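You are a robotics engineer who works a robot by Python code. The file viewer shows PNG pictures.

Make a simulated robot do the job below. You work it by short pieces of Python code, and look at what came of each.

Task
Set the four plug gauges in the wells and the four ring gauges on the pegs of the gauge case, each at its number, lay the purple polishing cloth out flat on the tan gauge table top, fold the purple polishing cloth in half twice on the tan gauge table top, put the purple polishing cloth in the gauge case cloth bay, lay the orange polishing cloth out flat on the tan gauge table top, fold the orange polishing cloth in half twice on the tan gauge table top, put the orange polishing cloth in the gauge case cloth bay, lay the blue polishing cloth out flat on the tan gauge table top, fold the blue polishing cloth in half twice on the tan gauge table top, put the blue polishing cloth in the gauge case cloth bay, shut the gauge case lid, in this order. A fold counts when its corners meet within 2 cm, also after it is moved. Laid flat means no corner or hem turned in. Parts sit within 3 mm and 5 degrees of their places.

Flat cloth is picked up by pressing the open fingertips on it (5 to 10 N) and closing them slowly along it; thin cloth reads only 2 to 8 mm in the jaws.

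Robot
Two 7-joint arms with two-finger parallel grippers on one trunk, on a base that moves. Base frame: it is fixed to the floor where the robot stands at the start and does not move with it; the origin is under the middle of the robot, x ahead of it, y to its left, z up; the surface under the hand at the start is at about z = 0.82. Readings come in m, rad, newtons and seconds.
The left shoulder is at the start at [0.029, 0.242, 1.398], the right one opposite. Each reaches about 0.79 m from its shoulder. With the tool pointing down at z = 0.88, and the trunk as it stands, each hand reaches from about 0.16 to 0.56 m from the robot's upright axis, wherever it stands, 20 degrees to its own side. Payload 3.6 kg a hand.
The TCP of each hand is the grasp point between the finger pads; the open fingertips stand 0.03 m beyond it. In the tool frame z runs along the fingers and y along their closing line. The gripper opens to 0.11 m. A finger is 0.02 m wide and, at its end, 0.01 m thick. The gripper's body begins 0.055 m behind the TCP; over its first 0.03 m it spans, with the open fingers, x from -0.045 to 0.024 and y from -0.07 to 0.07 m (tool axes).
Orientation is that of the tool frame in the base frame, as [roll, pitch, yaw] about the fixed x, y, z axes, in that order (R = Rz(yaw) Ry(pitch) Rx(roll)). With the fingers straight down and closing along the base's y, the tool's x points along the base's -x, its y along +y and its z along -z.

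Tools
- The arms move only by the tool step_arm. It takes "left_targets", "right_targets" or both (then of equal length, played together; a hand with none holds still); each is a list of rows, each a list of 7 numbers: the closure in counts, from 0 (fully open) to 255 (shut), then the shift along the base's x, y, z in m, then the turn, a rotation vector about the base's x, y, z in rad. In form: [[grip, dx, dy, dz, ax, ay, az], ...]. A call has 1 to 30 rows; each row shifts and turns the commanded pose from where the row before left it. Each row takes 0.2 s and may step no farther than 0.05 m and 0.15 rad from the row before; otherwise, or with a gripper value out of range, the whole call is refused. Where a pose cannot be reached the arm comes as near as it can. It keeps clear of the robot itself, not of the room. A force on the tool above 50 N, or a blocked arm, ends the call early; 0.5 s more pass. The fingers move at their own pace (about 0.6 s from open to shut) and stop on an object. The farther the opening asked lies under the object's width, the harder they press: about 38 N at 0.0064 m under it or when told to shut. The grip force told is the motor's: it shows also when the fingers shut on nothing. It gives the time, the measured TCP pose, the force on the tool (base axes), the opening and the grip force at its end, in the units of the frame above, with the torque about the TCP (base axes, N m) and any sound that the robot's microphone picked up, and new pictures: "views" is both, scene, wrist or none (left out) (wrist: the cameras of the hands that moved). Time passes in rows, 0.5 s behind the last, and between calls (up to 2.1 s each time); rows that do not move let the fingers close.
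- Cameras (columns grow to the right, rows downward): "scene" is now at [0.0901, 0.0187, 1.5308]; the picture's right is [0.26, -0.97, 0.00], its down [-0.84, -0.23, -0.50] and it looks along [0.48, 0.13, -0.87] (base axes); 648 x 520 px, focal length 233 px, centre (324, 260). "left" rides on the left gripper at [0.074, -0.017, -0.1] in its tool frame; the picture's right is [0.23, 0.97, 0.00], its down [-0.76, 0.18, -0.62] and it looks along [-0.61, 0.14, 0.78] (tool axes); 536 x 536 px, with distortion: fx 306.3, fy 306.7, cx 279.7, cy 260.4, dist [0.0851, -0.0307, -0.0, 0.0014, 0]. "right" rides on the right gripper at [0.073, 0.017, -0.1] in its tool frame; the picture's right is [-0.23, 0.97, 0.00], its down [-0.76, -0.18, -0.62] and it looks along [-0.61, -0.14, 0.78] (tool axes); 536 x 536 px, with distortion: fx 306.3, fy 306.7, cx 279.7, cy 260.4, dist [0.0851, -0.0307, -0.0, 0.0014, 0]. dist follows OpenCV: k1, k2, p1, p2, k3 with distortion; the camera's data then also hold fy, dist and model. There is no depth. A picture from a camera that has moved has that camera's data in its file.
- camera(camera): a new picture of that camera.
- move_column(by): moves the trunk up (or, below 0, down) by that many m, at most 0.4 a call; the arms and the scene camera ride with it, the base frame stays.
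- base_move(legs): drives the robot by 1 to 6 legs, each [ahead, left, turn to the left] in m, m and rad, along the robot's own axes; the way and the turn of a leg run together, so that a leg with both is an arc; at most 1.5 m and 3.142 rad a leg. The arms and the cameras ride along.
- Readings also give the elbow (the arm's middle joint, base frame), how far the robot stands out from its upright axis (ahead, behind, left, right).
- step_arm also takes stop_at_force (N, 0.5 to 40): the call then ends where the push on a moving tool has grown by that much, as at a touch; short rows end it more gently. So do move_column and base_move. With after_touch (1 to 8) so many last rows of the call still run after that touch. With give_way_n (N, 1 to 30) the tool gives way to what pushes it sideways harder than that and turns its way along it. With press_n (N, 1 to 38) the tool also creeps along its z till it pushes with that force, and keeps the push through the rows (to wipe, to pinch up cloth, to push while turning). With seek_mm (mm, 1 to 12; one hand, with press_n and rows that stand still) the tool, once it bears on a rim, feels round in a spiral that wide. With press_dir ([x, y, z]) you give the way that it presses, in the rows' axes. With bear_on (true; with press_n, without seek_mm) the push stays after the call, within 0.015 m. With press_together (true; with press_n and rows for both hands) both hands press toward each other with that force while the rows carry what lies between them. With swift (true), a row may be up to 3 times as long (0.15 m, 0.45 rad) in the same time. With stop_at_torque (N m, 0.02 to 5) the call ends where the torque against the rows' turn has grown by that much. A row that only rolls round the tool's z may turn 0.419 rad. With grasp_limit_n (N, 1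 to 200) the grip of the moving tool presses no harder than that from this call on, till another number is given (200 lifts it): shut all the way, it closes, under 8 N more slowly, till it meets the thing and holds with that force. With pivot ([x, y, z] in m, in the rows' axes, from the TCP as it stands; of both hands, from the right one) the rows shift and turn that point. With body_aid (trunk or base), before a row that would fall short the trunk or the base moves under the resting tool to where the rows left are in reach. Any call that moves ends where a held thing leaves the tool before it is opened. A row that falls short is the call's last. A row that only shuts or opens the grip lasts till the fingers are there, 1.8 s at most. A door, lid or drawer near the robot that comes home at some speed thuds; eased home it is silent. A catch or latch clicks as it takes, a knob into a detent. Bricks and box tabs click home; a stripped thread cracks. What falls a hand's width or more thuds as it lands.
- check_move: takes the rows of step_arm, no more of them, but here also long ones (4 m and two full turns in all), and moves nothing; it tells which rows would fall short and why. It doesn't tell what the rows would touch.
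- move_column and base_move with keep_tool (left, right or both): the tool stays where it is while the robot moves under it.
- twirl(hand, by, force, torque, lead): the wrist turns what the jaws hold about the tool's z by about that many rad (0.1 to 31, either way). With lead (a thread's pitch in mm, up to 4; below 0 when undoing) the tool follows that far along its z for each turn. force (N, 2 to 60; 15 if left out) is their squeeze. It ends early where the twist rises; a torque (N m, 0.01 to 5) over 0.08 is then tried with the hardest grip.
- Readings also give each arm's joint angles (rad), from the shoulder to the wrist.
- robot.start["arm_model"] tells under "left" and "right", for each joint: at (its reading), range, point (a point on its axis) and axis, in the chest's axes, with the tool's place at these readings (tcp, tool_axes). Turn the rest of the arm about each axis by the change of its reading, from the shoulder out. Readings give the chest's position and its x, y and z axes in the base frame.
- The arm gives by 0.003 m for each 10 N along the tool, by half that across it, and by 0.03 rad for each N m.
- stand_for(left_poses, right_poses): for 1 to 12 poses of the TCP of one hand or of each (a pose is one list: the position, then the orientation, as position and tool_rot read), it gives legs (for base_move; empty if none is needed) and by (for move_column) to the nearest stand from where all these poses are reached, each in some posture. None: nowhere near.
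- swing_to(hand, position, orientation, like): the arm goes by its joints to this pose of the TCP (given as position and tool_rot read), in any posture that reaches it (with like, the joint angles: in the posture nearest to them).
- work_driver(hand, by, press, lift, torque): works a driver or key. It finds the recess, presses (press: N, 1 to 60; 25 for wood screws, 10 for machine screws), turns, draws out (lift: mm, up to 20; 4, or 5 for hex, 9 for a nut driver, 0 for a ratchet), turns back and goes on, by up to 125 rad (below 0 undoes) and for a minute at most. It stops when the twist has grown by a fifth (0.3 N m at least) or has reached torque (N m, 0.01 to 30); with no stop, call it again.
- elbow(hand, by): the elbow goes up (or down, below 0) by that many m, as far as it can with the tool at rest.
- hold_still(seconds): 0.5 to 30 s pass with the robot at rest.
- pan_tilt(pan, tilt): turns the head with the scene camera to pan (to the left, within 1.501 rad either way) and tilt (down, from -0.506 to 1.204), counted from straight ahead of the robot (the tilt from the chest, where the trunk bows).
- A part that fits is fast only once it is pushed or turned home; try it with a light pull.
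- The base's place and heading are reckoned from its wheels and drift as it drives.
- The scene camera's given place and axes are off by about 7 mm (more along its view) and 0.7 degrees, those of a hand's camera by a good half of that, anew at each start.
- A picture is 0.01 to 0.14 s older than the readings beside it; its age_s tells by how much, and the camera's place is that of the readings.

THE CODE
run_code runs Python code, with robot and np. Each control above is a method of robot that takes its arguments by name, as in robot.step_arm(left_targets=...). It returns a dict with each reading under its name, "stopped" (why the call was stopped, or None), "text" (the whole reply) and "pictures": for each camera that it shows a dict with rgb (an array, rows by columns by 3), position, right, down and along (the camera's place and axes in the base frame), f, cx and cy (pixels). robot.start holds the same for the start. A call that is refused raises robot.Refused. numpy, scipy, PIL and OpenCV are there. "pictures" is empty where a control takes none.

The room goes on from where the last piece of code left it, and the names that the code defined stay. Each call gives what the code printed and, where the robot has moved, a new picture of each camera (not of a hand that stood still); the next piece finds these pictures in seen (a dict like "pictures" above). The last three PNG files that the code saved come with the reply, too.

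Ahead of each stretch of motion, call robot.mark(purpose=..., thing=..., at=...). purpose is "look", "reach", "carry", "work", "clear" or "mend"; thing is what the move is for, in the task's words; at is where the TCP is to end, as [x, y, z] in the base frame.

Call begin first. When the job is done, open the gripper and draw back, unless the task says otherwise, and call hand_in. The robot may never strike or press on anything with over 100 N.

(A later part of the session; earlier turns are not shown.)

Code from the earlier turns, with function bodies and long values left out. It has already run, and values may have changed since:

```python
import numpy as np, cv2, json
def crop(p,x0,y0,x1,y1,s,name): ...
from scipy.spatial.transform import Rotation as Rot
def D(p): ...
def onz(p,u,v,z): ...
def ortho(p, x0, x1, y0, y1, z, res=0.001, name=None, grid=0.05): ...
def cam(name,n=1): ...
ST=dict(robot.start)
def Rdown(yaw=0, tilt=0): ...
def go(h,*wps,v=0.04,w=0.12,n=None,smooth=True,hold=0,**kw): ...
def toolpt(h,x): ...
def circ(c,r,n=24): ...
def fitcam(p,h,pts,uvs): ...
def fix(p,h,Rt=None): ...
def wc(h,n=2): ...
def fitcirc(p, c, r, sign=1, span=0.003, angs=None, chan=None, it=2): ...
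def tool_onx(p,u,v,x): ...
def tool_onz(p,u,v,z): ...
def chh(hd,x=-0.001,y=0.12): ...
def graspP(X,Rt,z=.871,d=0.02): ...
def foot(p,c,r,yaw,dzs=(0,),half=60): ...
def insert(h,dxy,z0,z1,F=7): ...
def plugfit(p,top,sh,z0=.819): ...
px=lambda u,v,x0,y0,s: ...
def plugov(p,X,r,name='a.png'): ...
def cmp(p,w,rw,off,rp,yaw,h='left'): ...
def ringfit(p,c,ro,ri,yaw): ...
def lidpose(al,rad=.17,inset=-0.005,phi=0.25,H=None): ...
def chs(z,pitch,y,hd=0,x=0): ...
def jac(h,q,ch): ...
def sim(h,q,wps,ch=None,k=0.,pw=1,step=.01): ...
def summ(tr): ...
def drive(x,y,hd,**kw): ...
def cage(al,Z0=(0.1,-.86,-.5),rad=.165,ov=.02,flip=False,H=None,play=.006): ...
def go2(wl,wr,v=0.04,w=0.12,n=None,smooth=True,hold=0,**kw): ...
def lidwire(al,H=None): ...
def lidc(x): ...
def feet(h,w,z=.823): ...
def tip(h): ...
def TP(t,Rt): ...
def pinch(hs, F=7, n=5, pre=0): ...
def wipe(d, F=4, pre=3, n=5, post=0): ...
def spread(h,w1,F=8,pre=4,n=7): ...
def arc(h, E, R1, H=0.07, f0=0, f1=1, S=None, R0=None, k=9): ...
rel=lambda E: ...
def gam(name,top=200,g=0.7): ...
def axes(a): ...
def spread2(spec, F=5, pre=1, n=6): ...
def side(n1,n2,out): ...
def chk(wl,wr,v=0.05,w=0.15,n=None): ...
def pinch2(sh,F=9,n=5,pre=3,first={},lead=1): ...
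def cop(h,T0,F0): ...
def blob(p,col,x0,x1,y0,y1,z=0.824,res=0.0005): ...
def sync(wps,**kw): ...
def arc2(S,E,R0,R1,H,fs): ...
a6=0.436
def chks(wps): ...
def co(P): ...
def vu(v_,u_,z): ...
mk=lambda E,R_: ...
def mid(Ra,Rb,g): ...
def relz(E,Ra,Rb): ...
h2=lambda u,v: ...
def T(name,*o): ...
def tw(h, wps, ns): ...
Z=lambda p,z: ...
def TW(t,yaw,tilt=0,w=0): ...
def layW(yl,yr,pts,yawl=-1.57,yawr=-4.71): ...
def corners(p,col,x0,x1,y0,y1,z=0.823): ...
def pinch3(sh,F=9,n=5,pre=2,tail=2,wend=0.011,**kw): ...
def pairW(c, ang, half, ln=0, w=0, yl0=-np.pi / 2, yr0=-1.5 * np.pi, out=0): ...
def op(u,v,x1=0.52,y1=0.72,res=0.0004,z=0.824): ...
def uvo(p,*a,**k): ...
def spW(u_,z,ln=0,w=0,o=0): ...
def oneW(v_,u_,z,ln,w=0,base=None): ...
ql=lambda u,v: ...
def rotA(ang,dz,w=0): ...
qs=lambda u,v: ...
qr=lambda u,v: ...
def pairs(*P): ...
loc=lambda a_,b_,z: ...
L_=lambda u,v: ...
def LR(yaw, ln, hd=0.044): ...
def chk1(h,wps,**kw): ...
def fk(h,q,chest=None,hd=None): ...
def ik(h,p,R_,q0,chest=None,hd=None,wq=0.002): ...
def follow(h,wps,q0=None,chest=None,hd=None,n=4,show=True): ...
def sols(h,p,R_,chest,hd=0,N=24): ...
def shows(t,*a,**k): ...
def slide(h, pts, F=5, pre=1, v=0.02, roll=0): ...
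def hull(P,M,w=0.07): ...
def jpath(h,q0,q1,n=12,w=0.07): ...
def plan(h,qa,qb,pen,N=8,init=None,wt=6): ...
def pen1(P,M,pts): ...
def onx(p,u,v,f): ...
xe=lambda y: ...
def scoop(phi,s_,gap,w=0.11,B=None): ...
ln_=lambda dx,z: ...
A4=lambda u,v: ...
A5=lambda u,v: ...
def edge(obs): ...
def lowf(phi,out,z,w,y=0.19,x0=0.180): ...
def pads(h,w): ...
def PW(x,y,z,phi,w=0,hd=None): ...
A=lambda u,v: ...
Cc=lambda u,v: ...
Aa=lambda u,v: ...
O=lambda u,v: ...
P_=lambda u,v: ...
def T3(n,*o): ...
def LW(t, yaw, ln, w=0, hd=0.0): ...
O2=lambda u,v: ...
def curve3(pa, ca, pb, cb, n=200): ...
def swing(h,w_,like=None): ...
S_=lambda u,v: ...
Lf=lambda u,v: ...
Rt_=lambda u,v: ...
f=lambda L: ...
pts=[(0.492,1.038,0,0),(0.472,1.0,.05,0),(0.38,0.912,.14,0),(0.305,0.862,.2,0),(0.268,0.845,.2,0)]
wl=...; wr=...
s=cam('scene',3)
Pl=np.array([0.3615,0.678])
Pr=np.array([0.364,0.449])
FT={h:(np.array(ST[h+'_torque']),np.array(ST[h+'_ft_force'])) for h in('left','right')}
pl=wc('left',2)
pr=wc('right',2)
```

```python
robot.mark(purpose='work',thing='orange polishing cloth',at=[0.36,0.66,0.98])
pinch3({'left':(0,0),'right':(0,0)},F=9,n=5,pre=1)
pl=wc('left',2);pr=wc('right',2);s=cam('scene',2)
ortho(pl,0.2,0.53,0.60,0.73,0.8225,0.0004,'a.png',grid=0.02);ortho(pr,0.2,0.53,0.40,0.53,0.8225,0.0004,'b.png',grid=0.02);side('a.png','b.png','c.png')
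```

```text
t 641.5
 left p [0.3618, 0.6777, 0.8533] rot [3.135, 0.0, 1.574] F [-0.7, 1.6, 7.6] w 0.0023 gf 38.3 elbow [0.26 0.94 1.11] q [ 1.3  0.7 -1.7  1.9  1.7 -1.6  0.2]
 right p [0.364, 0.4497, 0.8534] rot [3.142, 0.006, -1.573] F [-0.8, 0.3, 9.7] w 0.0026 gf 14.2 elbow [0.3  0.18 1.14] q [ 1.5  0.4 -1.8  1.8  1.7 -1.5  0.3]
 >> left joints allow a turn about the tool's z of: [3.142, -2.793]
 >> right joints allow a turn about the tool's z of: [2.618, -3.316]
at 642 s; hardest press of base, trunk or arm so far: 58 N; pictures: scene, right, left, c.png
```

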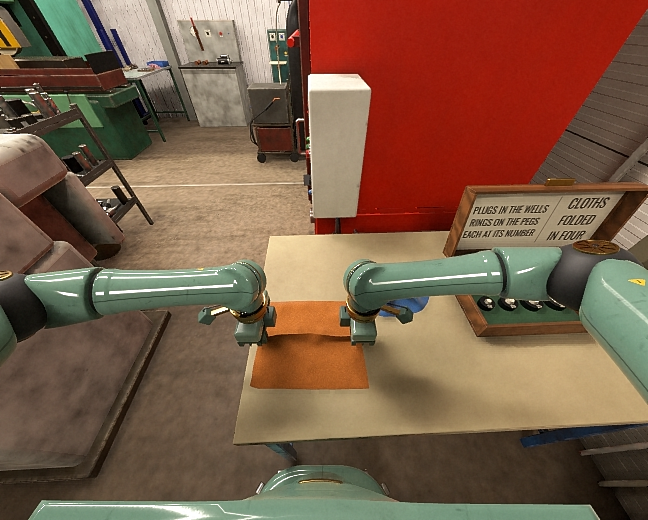

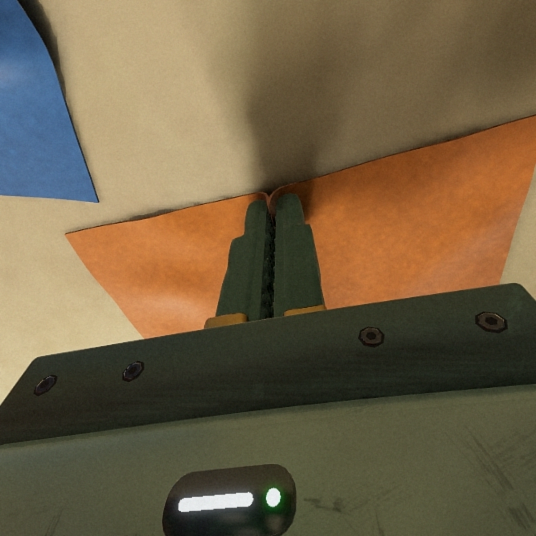

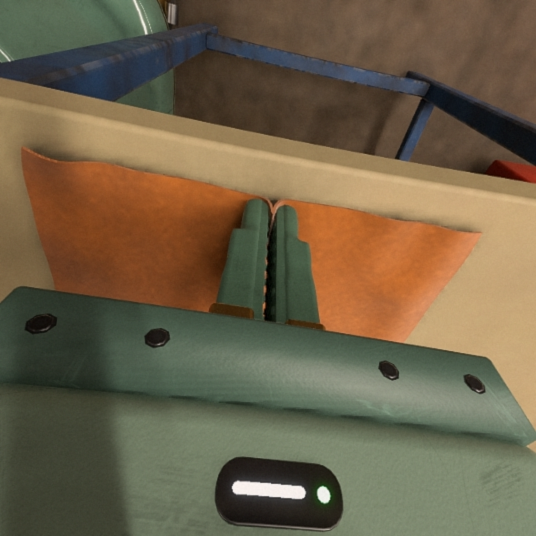

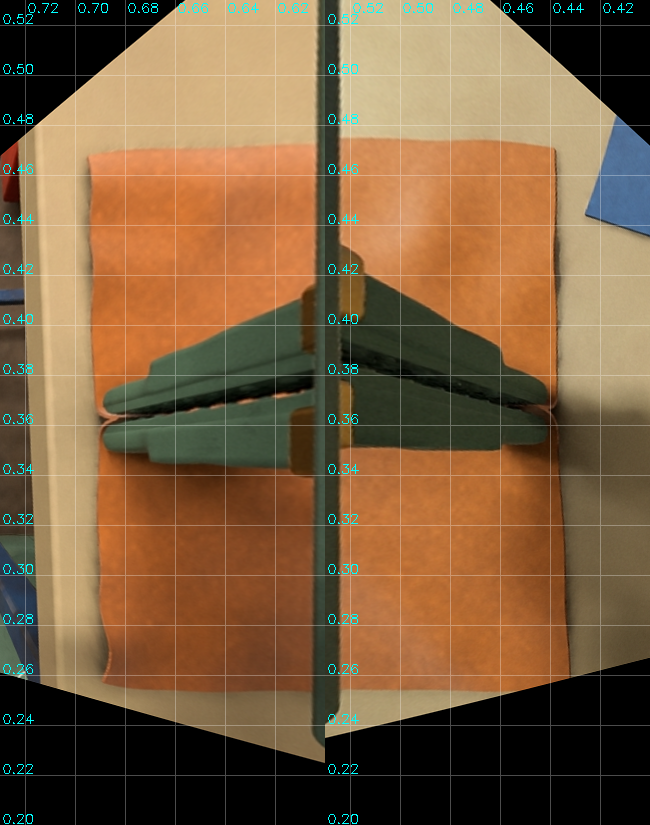

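```python
half=0.1135;uc=0.3505
def f1(ln):
    P=[pairW((0.363,0.5637,0.87),0,half+0.0005),pairW((0.38,0.568,0.945),a6*0.4,half),pairW(vu(0.607,uc,0.945),a6,half,0.15),pairW(vu(0.603,uc,0.926),a6,half,0.25),pairW(vu(0.58,uc,0.905),a6,half,0.35*ln/.5),pairW(vu(0.54,uc,0.868),a6,half,ln*0.9),pairW(vu(0.512,uc,0.848),a6,half,ln),pairW(vu(0.497,uc,0.842),a6,half,ln)]
    return [p[0] for p in P],[p[1] for p in P]
for ln in(0.6,0.5,0.4,0.3):
    wl,wr=f1(ln);print(ln,chk(wl,wr,0.02))
follow('left',wl);follow('right',wr)
```

```text
0.6 (19, "left hand would fall short: row 16, 17, 18, 19 (row 16: the arm would meet the robot's body; short by 0.008 m and 0.017 rad; the last pose is in reach with the trunk moved by 0.1 m; with body_aid the robot looks for a place from which the rows are in reach)")
0.5 (19, "left hand would fall short: row 17, 18, 19 (row 17: the arm would meet the robot's body; short by 0.009 m and 0.017 rad; the last pose is in reach with the trunk moved by 0.05 m; with body_aid the robot looks for a place from which the rows are in reach)")
0.4 (19, "left hand would fall short: row 18, 19 (row 18: the arm would meet the robot's body; short by 0.003 m and 0.0 rad; the last pose is in reach with the trunk moved by 0.05 m; with body_aid the robot looks for a place from which the rows are in reach)")
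0.3 (19, 'every row is in reach')
    [ 1.4   0.68 -1.63  1.98  1.8  -1.73  0.28] 0.0 elbow [0.27 0.95 1.14]
    [ 1.6   0.71 -1.62  2.06  2.03 -1.82  0.53] 0.0 elbow [0.27 0.95 1.19]
    [ 1.65  0.68 -1.7   2.18  1.89 -1.84  0.96] 0.0 elbow [0.28 0.95 1.2 ]
    [ 1.6   0.65 -1.73  2.23  1.76 -1.89  1.09] 0.0 elbow [0.28 0.94 1.18]
    [ 1.52  0.63 -1.73  2.25  1.72 -1.89  1.13] 0.0 elbow [0.28 0.93 1.16]
    [ 1.41  0.53 -1.82  2.3   1.58 -1.99  1.36] 0.0001 elbow [0.29 0.91 1.13]
    [ 1.35  0.45 -1.88  2.31  1.52 -2.07  1.51] 0.0001 elbow [0.29 0.88 1.1 ]
    [ 1.32  0.42 -1.9   2.32  1.52 -2.1   1.57] 0.0001 elbow [0.29 0.87 1.1 ]
    [ 1.48  0.47 -1.72  1.88  1.82 -1.68  0.38] 0.0 elbow [0.3  0.17 1.15]
    [ 1.61  0.44 -1.61  1.79  2.05 -1.83  0.18] 0.0 elbow [0.31 0.18 1.18]
    [ 1.54  0.41 -1.52  1.7   1.86 -1.77 -0.17] 0.0 elbow [0.31 0.19 1.17]
    [ 1.46  0.47 -1.52  1.8   1.68 -1.69 -0.15] 0.0 elbow [0.3  0.17 1.15]
    [ 1.43  0.5  -1.54  1.85  1.66 -1.7  -0.12] 0.0 elbow [0.29 0.17 1.14]
    [ 1.3   0.6  -1.57  2.02  1.45 -1.64 -0.05] 0.0 elbow [0.27 0.14 1.11]
    [ 1.21  0.66 -1.57  2.11  1.31 -1.63 -0.02] 0.0 elbow [0.25 0.12 1.09]
    [ 1.16  0.69 -1.57  2.16  1.28 -1.65  0.  ] 0.0 elbow [0.24 0.11 1.08]
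at 642 s; hardest press of base, trunk or arm so far: 58 N; pictures: scene
```

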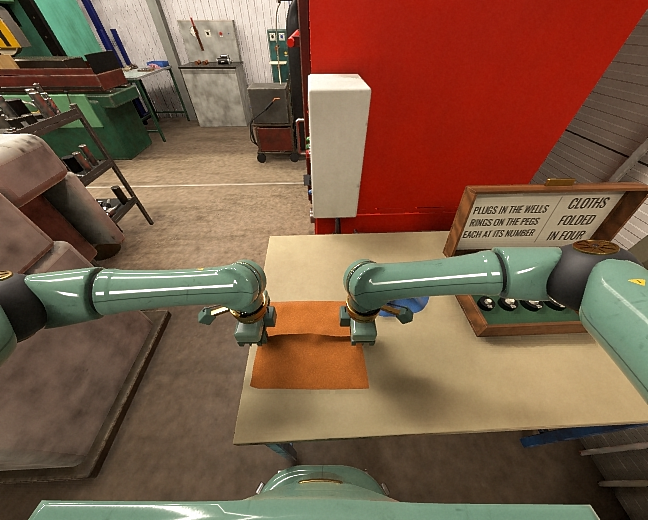

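```python
uc=0.337;v0=0.632
def f1(ln):
    P=[pairW((0.363,0.5637,0.87),0,half+0.0005),pairW((0.39,0.568,0.945),a6*0.4,half),pairW(vu(v0,uc,0.945),a6,half,0.15),pairW(vu(v0-0.004,uc,0.926),a6,half,0.25),pairW(vu(v0-0.027,uc,0.905),a6,half,0.35*ln/.5),pairW(vu(v0-0.067,uc,0.868),a6,half,ln*0.9),pairW(vu(v0-0.095,uc,0.848),a6,half,ln),pairW(vu(v0-0.11,uc,0.842),a6,half,ln)]
    return [p[0] for p in P],[p[1] for p in P]
for ln in(0.55,0.5,0.45,0.4,0.35,0.3):
    wl,wr=f1(ln);c=chk(wl,wr,0.02)
    if 'every row' in c[1]: break
print(ln,c)
go2(wl,wr,v=0.015,w=0.07)
pl=wc('left',2);pr=wc('right',2);s=cam('scene',2)
```

```text
0.5 (20, 'every row is in reach')
t 647.1
 left p [0.2702, 0.623, 0.8645] rot [2.649, 0.0, 2.009] F [0.5, -0.8, -0.5] w 0.0023 gf 37.5 elbow [0.32 0.82 1.13] q [ 1.5  0.2 -2.1  2.3  1.5 -2.1  1.8]
 right p [0.366, 0.4167, 0.8638] rot [-2.651, -0.006, -1.142] F [0.2, 0.0, -0.1] w 0.0026 gf 14.2 elbow [0.24 0.1  1.1 ] q [ 1.3  0.7 -1.7  2.2  1.  -1.4  0. ]
 >> left joints allow a turn about the tool's z of: [4.712, -1.222]
 >> right joints allow a turn about the tool's z of: [4.014, -3.665]
at 647 s; hardest press of base, trunk or arm so far: 58 N; pictures: scene, right, left
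```

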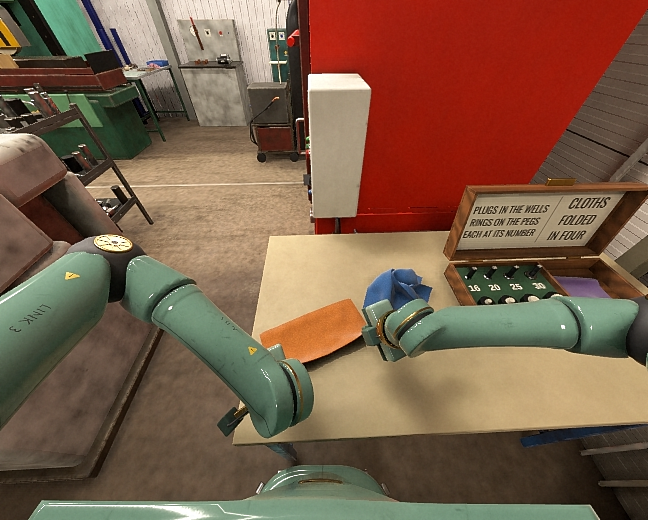

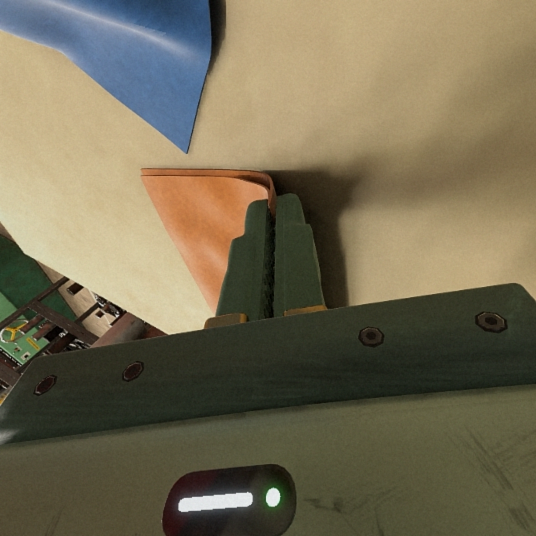

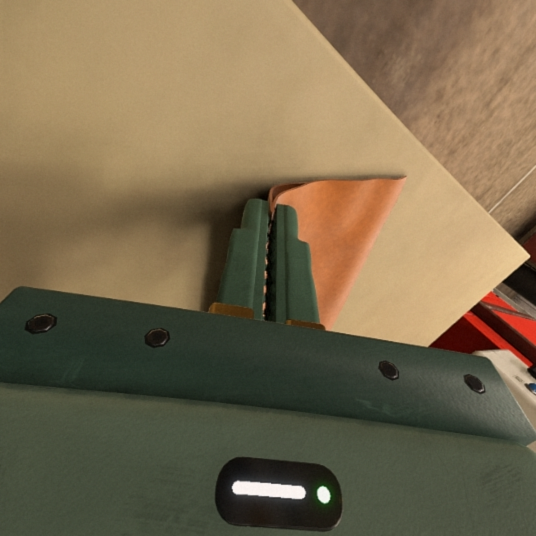

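```python
robot.mark(purpose='clear',thing='orange polishing cloth',at=[0.29,0.66,0.92])
vv=v0-0.11
P=[pairW(vu(vv+0.001,uc,0.845),a6,half,0.5,0.016),pairW(vu(vv+0.002,uc,0.849),a6,half,0.5,0.034),pairW(vu(vv-0.003,uc,0.858),a6,half+0.024,0.45,0.04),pairW(vu(vv+0.03,uc,0.885),a6,half+0.02,0.15,0.046)]
W={'left':tw('left',[p[0] for p in P],[1,2,3,4]),'right':tw('right',[p[1] for p in P],[1,2,3,4])};print(chks(W))
sync(W,quiet=True)
pl=wc('left',3);pr=wc('right',3);s=cam('scene',3)
crop(pl,120,60,440,330,2.5,'a.png');crop(pr,90,60,410,330,2.5,'b.png');side('a.png','b.png','c.png');gam('c.png',220,0.8)
```

```text
every row is in reach
at 651 s; hardest press of base, trunk or arm so far: 58 N; pictures: scene, right, left, c.png
```

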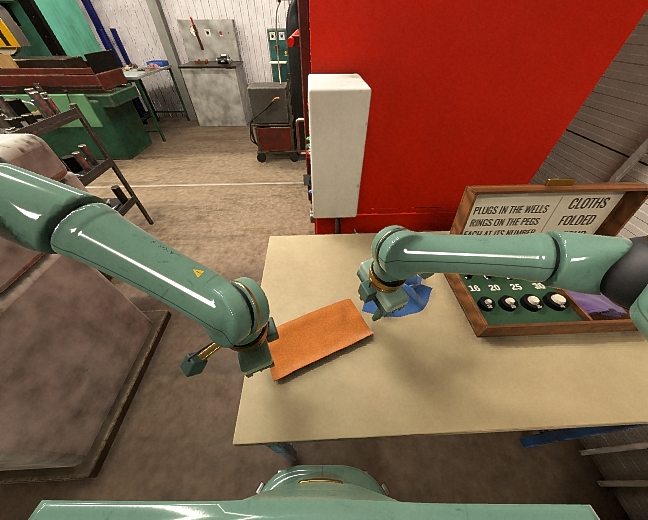

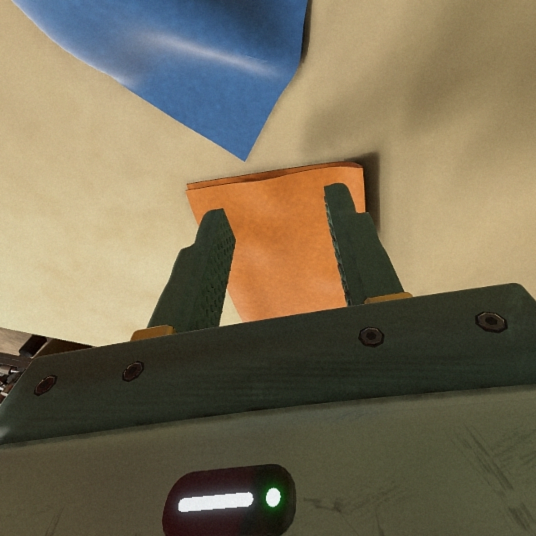

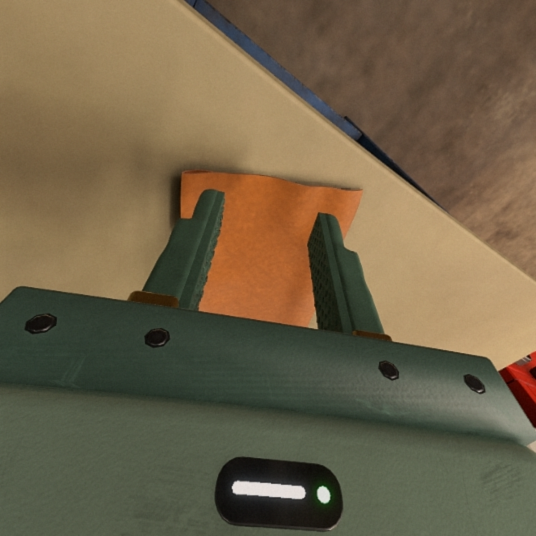

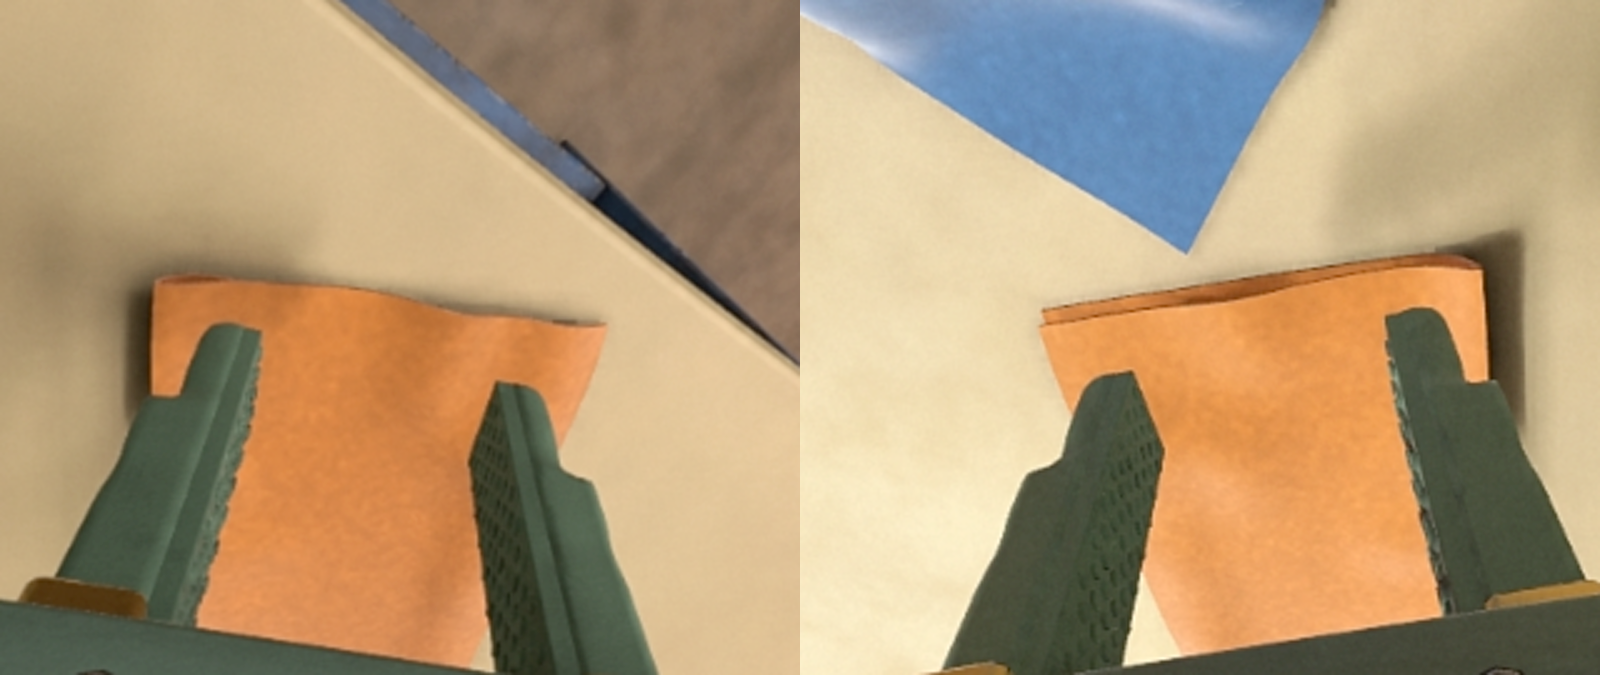

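```python
Lf=lambda u,v:(pl,*px(u,v,120,60,2.5));Rt_=lambda u,v:(pr,*px(u-800,v,90,60,2.5))
for n,a,z in(('L corner',Lf(606,324),0.8235),('L fold',Lf(154,281),0.829),('R corner top',Rt_(1041,326),0.8235),('R corner low',Rt_(1042,309),0.822),('R fold',Rt_(1483,268),0.829)): print(n,co(onz(*a,z)))
print([co(np.r_[c,0]) for c in blob(s,'orange',0.22,0.52,0.38,0.72,0.825)[0]])
for n in ['vN','vF','du']: print(n,globals().get(n))
print(ST['left_joint angles'],ST['right_joint angles'])
```

```text
L corner [0.6303 0.4671]
L fold [0.5078 0.4629]
R corner top [0.6326 0.2114]
R corner low [0.6309 0.2071]
R fold [0.5111 0.212 ]
[array([0.6299, 0.2118]), array([0.6369, 0.2565]), array([0.6346, 0.4197]), array([0.6071, 0.4282]), array([0.6085, 0.4512]), array([0.5996, 0.4559]), array([0.547 , 0.4567]), array([0.5414, 0.4659]), array([0.5142, 0.4643]), array([0.5099, 0.4409]), array([0.5137, 0.2135]), array([0.5217, 0.2081])]
vN 0.4839
vF 0.5855
du 0.0040000000000000036
[1.932, 0.442, -2.246, 2.288, 1.573, -1.3, 1.134] [1.522, 0.6, -1.712, 1.888, 1.688, -1.539, -0.211]
at 651 s; hardest press of base, trunk or arm so far: 58 N; pictures: none, as the robot has not moved
```

```python
up=0.342;vN=0.5225;vF=0.620
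RN=Rdown(a6,0.04);RF=Rdown(a6+np.pi,0.04)
wl=[TW(vu(0.535,0.40,0.89),-0.3,0.08,0.056),(TP(vu(vN,up,0.865),RN),RN,0.056),(TP(vu(vN,up,0.83),RN),RN,0.056)]
wr=[TW(vu(0.63,0.25,0.895),2.8,0.08,0.056),(TP(vu(vF+0.012,up-0.02,0.885),RF),RF,0.056),(TP(vu(vF+0.006,up,0.872),RF),RF,0.056)]
follow('left',wl);follow('right',wr);print(chk(wl,wr))
robot.mark(purpose='reach',thing='orange polishing cloth',at=vu(vN,up,0.855).tolist())
W={'left':tw('left',wl,[7,6,3]),'right':tw('right',wr,[7,6,3])};print(chks(W))
# clearance between the two gripper bodies along the way
def boxpts(P,M):
    return P+M.apply(np.array([[a,b,c] for a in np.linspace(-.045,.024,4) for b in np.linspace(-.07,.07,8) for c in(-.055,-.085,-.12)]+[[.09,0,-.1]]))
from scipy.spatial.distance import cdist
print([round(cdist(boxpts(*a[:2]),boxpts(*b[:2])).min(),3) for a,b in zip(W['left'],W['right'])])
```

```text
[ 1.6   0.43 -1.84  2.11  1.74 -1.6   1.91] 0.0 elbow [0.31 0.87 1.18]
    [ 1.6   0.19 -1.89  1.84  1.8  -1.54  2.6 ] 0.0001 elbow [0.33 0.8  1.17]
    [ 1.53  0.17 -1.92  1.79  1.71 -1.5   2.57] 0.0001 elbow [0.32 0.8  1.15]
    [ 1.47  0.22 -1.54  1.29  2.01 -1.82 -1.16] 0.0 elbow [0.32 0.25 1.14]
    [ 1.41  0.05 -1.51  1.26  1.92 -1.89 -1.76] 0.0 elbow [0.32 0.3  1.13]
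    [ 1.39  0.01 -1.54  1.26  1.89 -1.86 -1.73] 0.0 elbow [0.32 0.31 1.12]
(13, 'every row is in reach')
every row is in reach
[np.float64(0.163), np.float64(0.147), np.float64(0.133), np.float64(0.12), np.float64(0.109), np.float64(0.1), np.float64(0.094), np.float64(0.076), np.float64(0.06), np.float64(0.047), np.float64(0.039), np.float64(0.034), np.float64(0.029), np.float64(0.027), np.float64(0.025), np.float64(0.025)]
at 651 s; hardest press of base, trunk or arm so far: 58 N; pictures: scene
```

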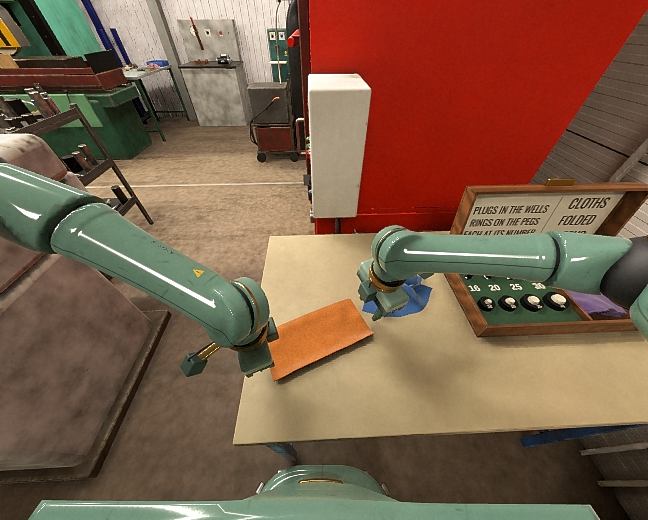

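```python
sync(W,quiet=True)
FT={h:(np.array(ST[h+'_torque']),np.array(ST[h+'_ft_force'])) for h in('left','right')}
wipe({'left':(0,0)},F=8,pre=3,n=1)
print(tip('left').round(4),cop('left',*FT['left']))
pl=wc('left',2);pr=wc('right',2)
def orthoV(p,v0,v1,u0,u1,z,res=0.0004,name=None,grid=0.02,a=None):
    q=dict(p);Rz=Rot.from_euler('z',-(a6 if a is None else a))
    for k in('position','right','down','along'): q[k]=Rz.apply(np.array(p[k]))
    return ortho(q,v0,v1,u0,u1,z,res,name,grid)
orthoV(pl,0.48,0.66,0.19,0.49,0.824,0.0003,'a.png');orthoV(pr,0.48,0.66,0.19,0.49,0.824,0.0003,'b.png')
```

```text
t 655.2
 left p [0.3284, 0.5303, 0.8536] rot [-3.138, 0.032, -2.709] F [0.7, 1.4, 10.5] w 0.0564 gf 0.0 elbow [0.33 0.76 1.22] q [ 1.8  0.  -2.2  1.8  1.8 -1.1  2.5]
 right p [0.4231, 0.5745, 0.9017] rot [-3.14, 0.042, 0.433] F [-0.2, 0.0, -0.2] w 0.0562 gf 0.0 elbow [0.32 0.31 1.12] q [ 1.4  0.  -1.6  1.3  1.9 -1.8 -1.7]
 >> left joints allow a turn about the tool's z of: [5.585, -0.524]
[0.3293 0.5306 0.8236] (array([0.0067, 0.0075]), array([ -1.4,   1.1, -10.3]))
at 655 s; hardest press of base, trunk or arm so far: 58 N; pictures: scene, right, left, a.png, b.png
```

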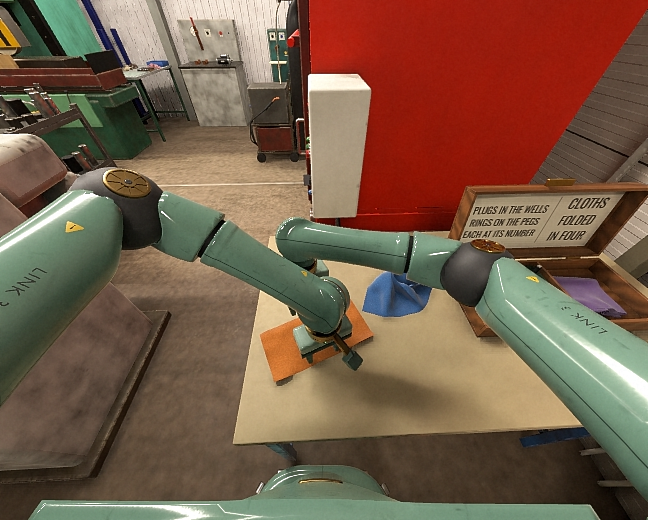

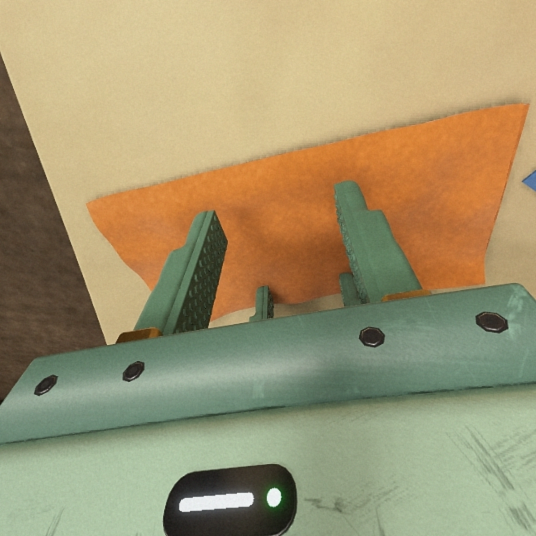

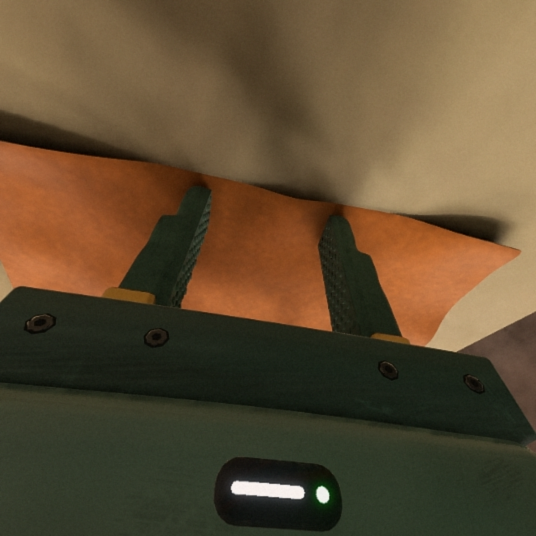

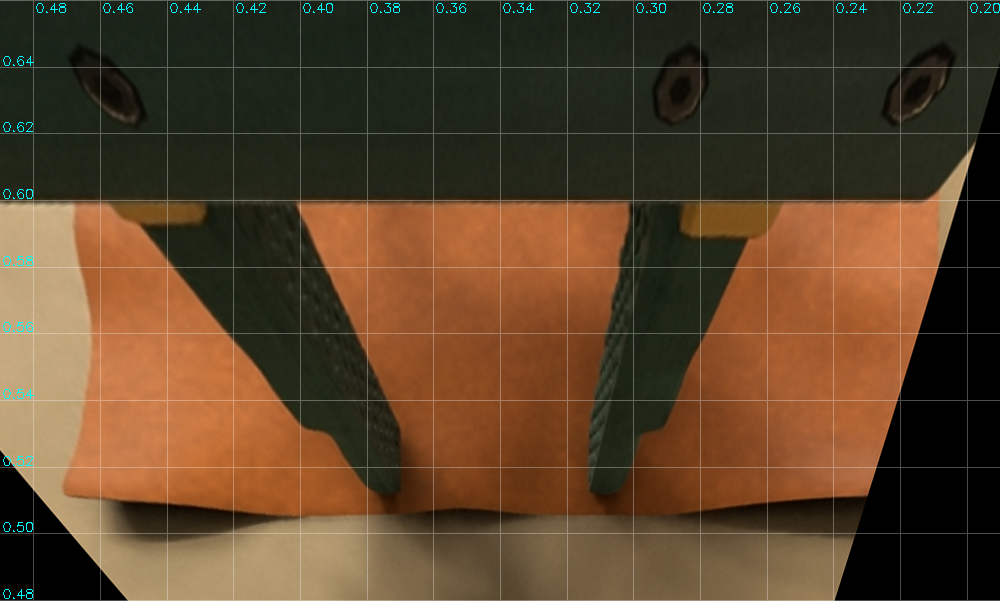

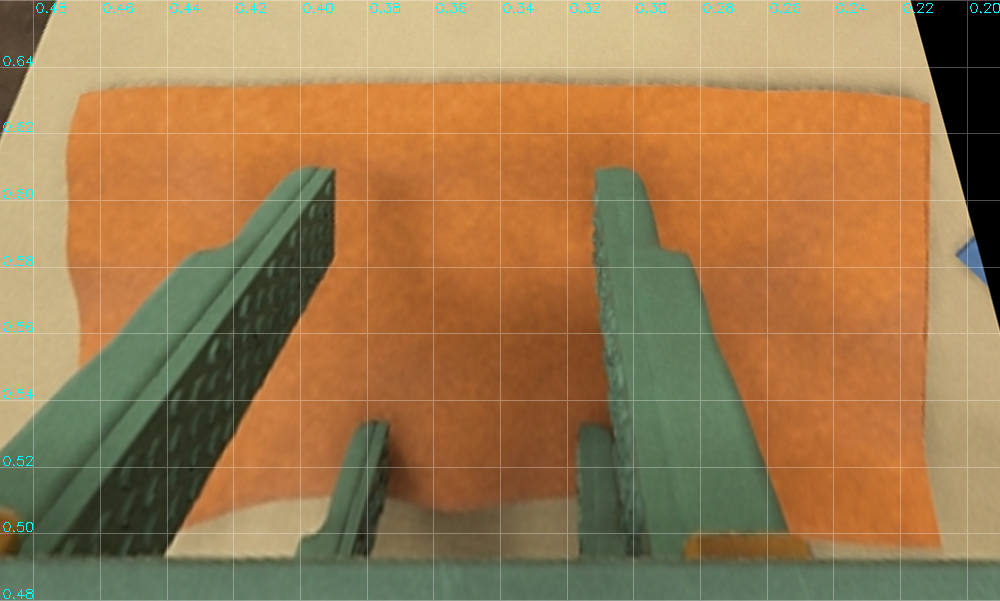

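```python
robot.mark(purpose='work',thing='orange polishing cloth',at=vu(0.49,0.39,0.98).tolist())
pinch3({'left':(0,0)},F=9,n=6,pre=1)
pl=wc('left',2);pr2=wc('right',3)
crop(pr2,60,60,536,340,2.4,'a.png');gam('a.png',220,0.8);orthoV(pr2,0.48,0.66,0.19,0.49,0.824,0.0003,'b.png')
```

```text
t 658.2
 left p [0.3283, 0.5301, 0.8537] rot [-3.135, 0.035, -2.711] F [0.4, 1.6, 9.3] w 0.0065 gf 28.9 elbow [0.33 0.76 1.22] q [ 1.8  0.  -2.2  1.8  1.8 -1.1  2.5]
 right p [0.4231, 0.5745, 0.9016] rot [-3.14, 0.042, 0.433] F [-0.1, 0.0, 0.0] w 0.0562 gf 0.1 elbow [0.32 0.31 1.12] q [ 1.4  0.  -1.6  1.3  1.9 -1.8 -1.7]
 >> left joints allow a turn about the tool's z of: [5.585, -0.524]
at 658 s; hardest press of base, trunk or arm so far: 58 N; pictures: scene, left, a.png, b.png
```

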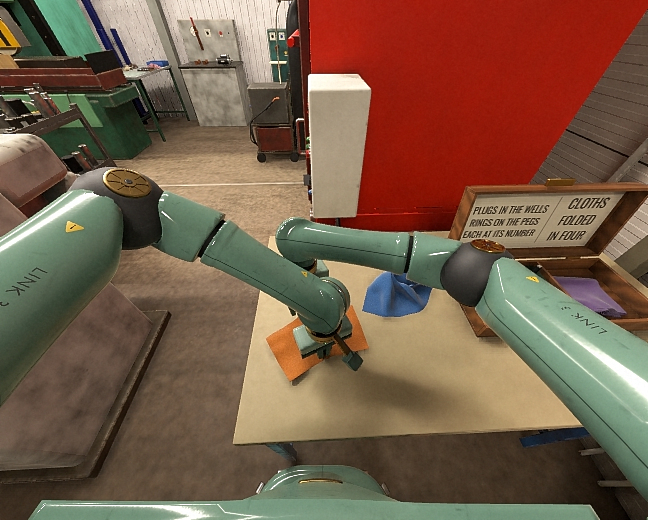

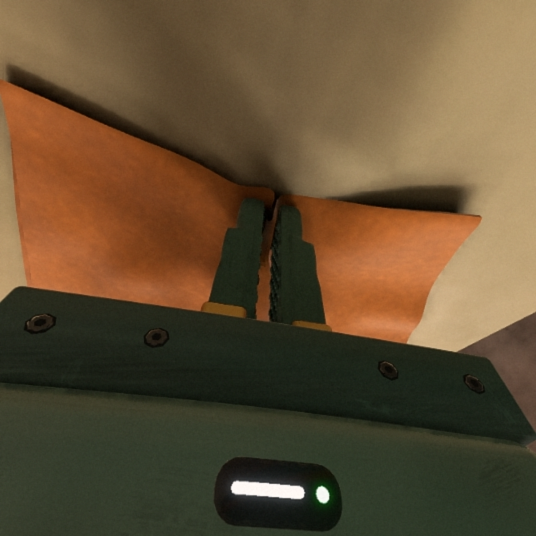

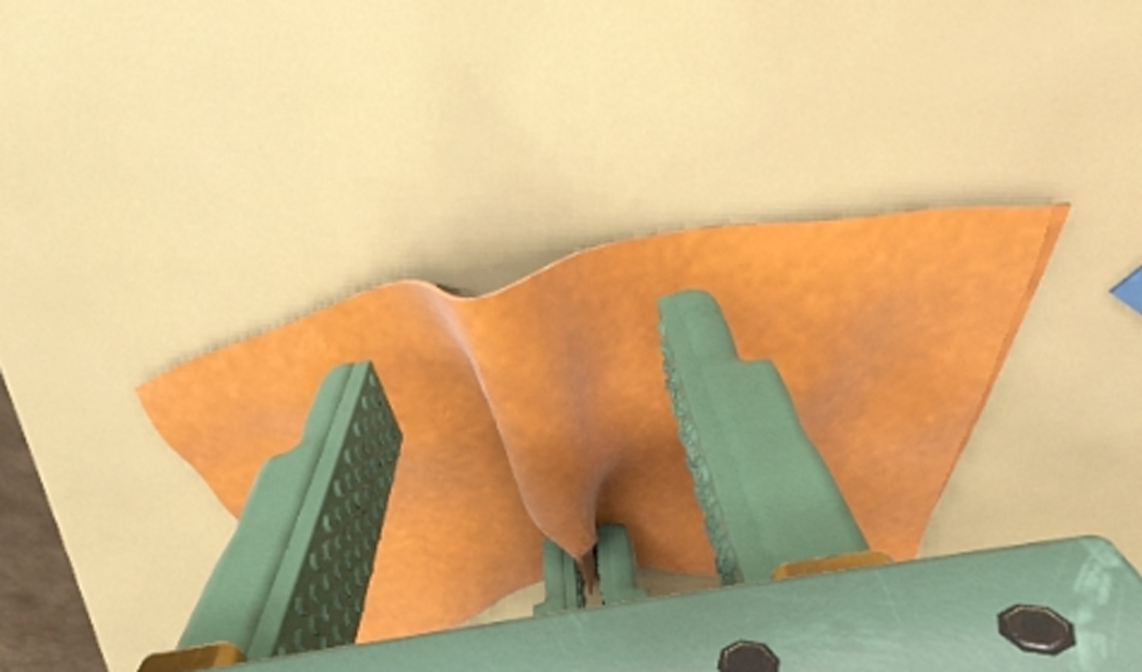

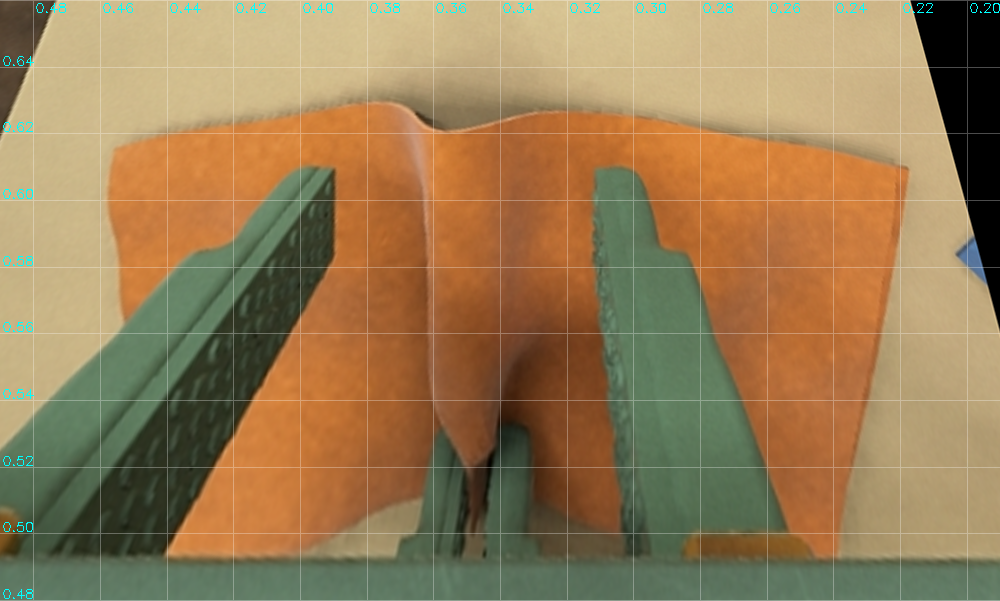

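```python
vF=0.617;RF=Rdown(a6+np.pi,0.055)
wr=[(TP(vu(vF+0.002,0.349,0.85),RF),RF,0.062),(TP(vu(vF,0.349,0.8295),RF),RF,0.062),(TP(vu(vF,0.349,0.8285),RF),RF,0.062),(TP(vu(vF,0.3445,0.8285),RF),RF,0.04),(TP(vu(vF,0.3445,0.8285),RF),RF,0.04)]
sync({'right':tw('right',wr,[2,3,1,4,1])})
pr3=wc('right',3)
crop(pr3,0,100,536,340,2.2,'a.png');gam('a.png',220,0.8);orthoV(pr3,0.54,0.66,0.19,0.49,0.824,0.0003,'b.png')
```

```text
t 661.3
 left p [0.3282, 0.5301, 0.8537] rot [-3.136, 0.037, -2.711] F [0.6, 1.3, 9.1] w 0.0065 gf 29.8 elbow [0.33 0.76 1.22] q [ 1.8  0.  -2.2  1.8  1.8 -1.1  2.5]
 right p [0.4154, 0.5739, 0.8587] rot [-3.137, 0.057, 0.438] F [-0.3, -0.1, -0.2] w 0.0403 gf 0.1 elbow [0.32 0.32 1.14] q [ 1.5 -0.  -1.8  1.2  2.  -1.5 -1.9]
 >> right joints allow a turn about the tool's z of: [2.443, -1.047]
at 661 s; hardest press of base, trunk or arm so far: 58 N; pictures: scene, right, a.png, b.png
```

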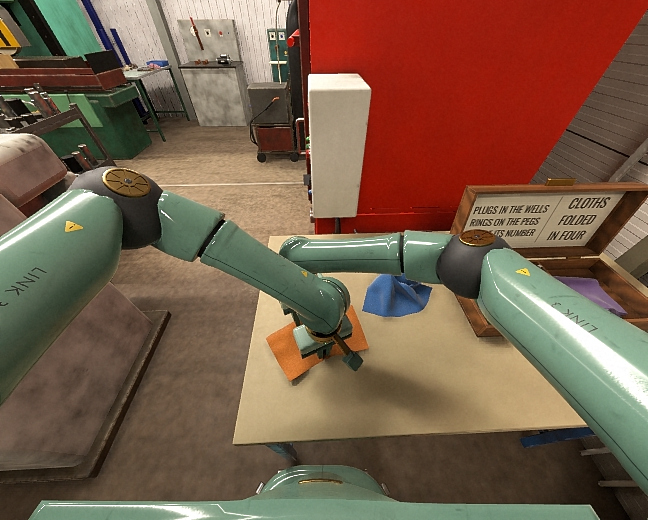

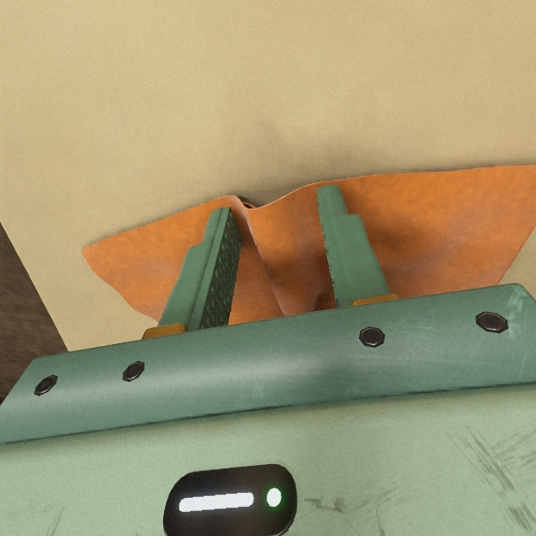

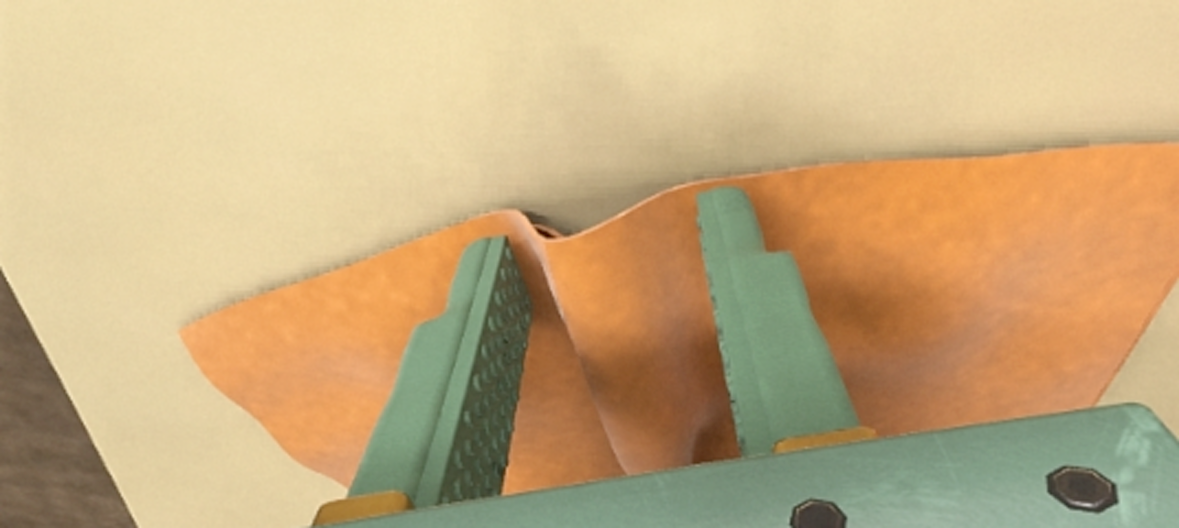

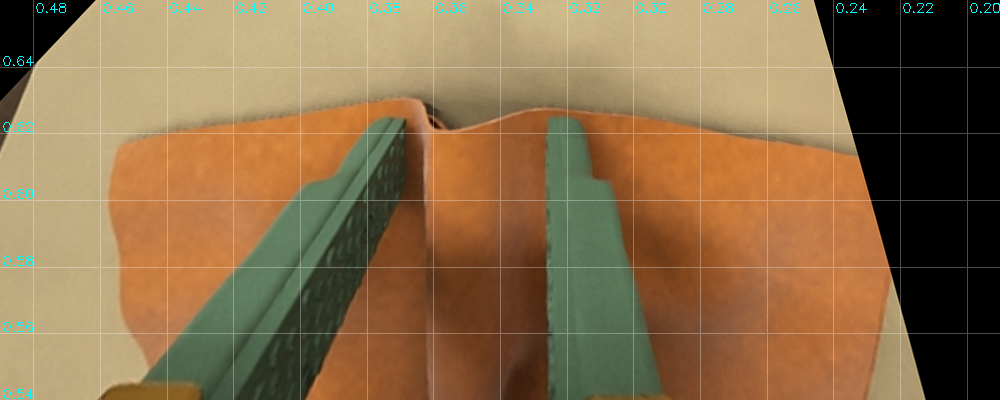

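```python
go('right',(TP(vu(vF+0.001,0.3405,0.828),RF),RF,0.04),n=2,quiet=True)
FT['right']=(np.array(ST['right_torque']),np.array(ST['right_ft_force']))
wipe({'right':(0,0)},F=7,pre=2,n=1);print(tip('right').round(4),cop('right',*FT['right']))
pr3=wc('right',2)
pinch3({'right':(0,0)},F=7,n=4,pre=1)
pr4=wc('right',3)
crop(pr4,0,100,536,340,2.2,'a.png');gam('a.png',220,0.8);orthoV(pr3,0.54,0.66,0.19,0.49,0.824,0.0003,'b.png');orthoV(pr4,0.54,0.66,0.19,0.49,0.824,0.0003,'c.png')
```

```text
t 662.9
 left p [0.3281, 0.53, 0.8537] rot [-3.134, 0.037, -2.71] F [1.1, 1.5, 8.9] w 0.0065 gf 29.3 elbow [0.33 0.76 1.22] q [ 1.8  0.  -2.2  1.8  1.8 -1.1  2.5]
 right p [0.4176, 0.5703, 0.855] rot [-3.14, 0.049, 0.438] F [-0.5, 0.4, 8.4] w 0.0400 gf 0.1 elbow [0.32 0.32 1.14] q [ 1.5 -0.  -1.8  1.2  1.9 -1.5 -1.9]
 >> right joints allow a turn about the tool's z of: [5.236, -1.047]
[0.4162 0.5697 0.825 ] (array([ 0.0013, -0.0019]), array([-0.7, -0.4, -8.5]))
t 665.1
 left p [0.3281, 0.53, 0.8537] rot [-3.134, 0.037, -2.71] F [1.2, 1.4, 8.9] w 0.0065 gf 29.0 elbow [0.33 0.76 1.22] q [ 1.8  0.  -2.2  1.8  1.8 -1.1  2.5]
 right p [0.4171, 0.5711, 0.8551] rot [-3.14, 0.047, 0.441] F [-0.7, 0.3, 7.8] w 0.0114 gf 38.0 elbow [0.32 0.32 1.14] q [ 1.5 -0.  -1.8  1.2  1.9 -1.5 -1.9]
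 >> right joints allow a turn about the tool's z of: [5.236, -1.047]
at 665 s; hardest press of base, trunk or arm so far: 58 N; pictures: scene, right, a.png, b.png, c.png
```

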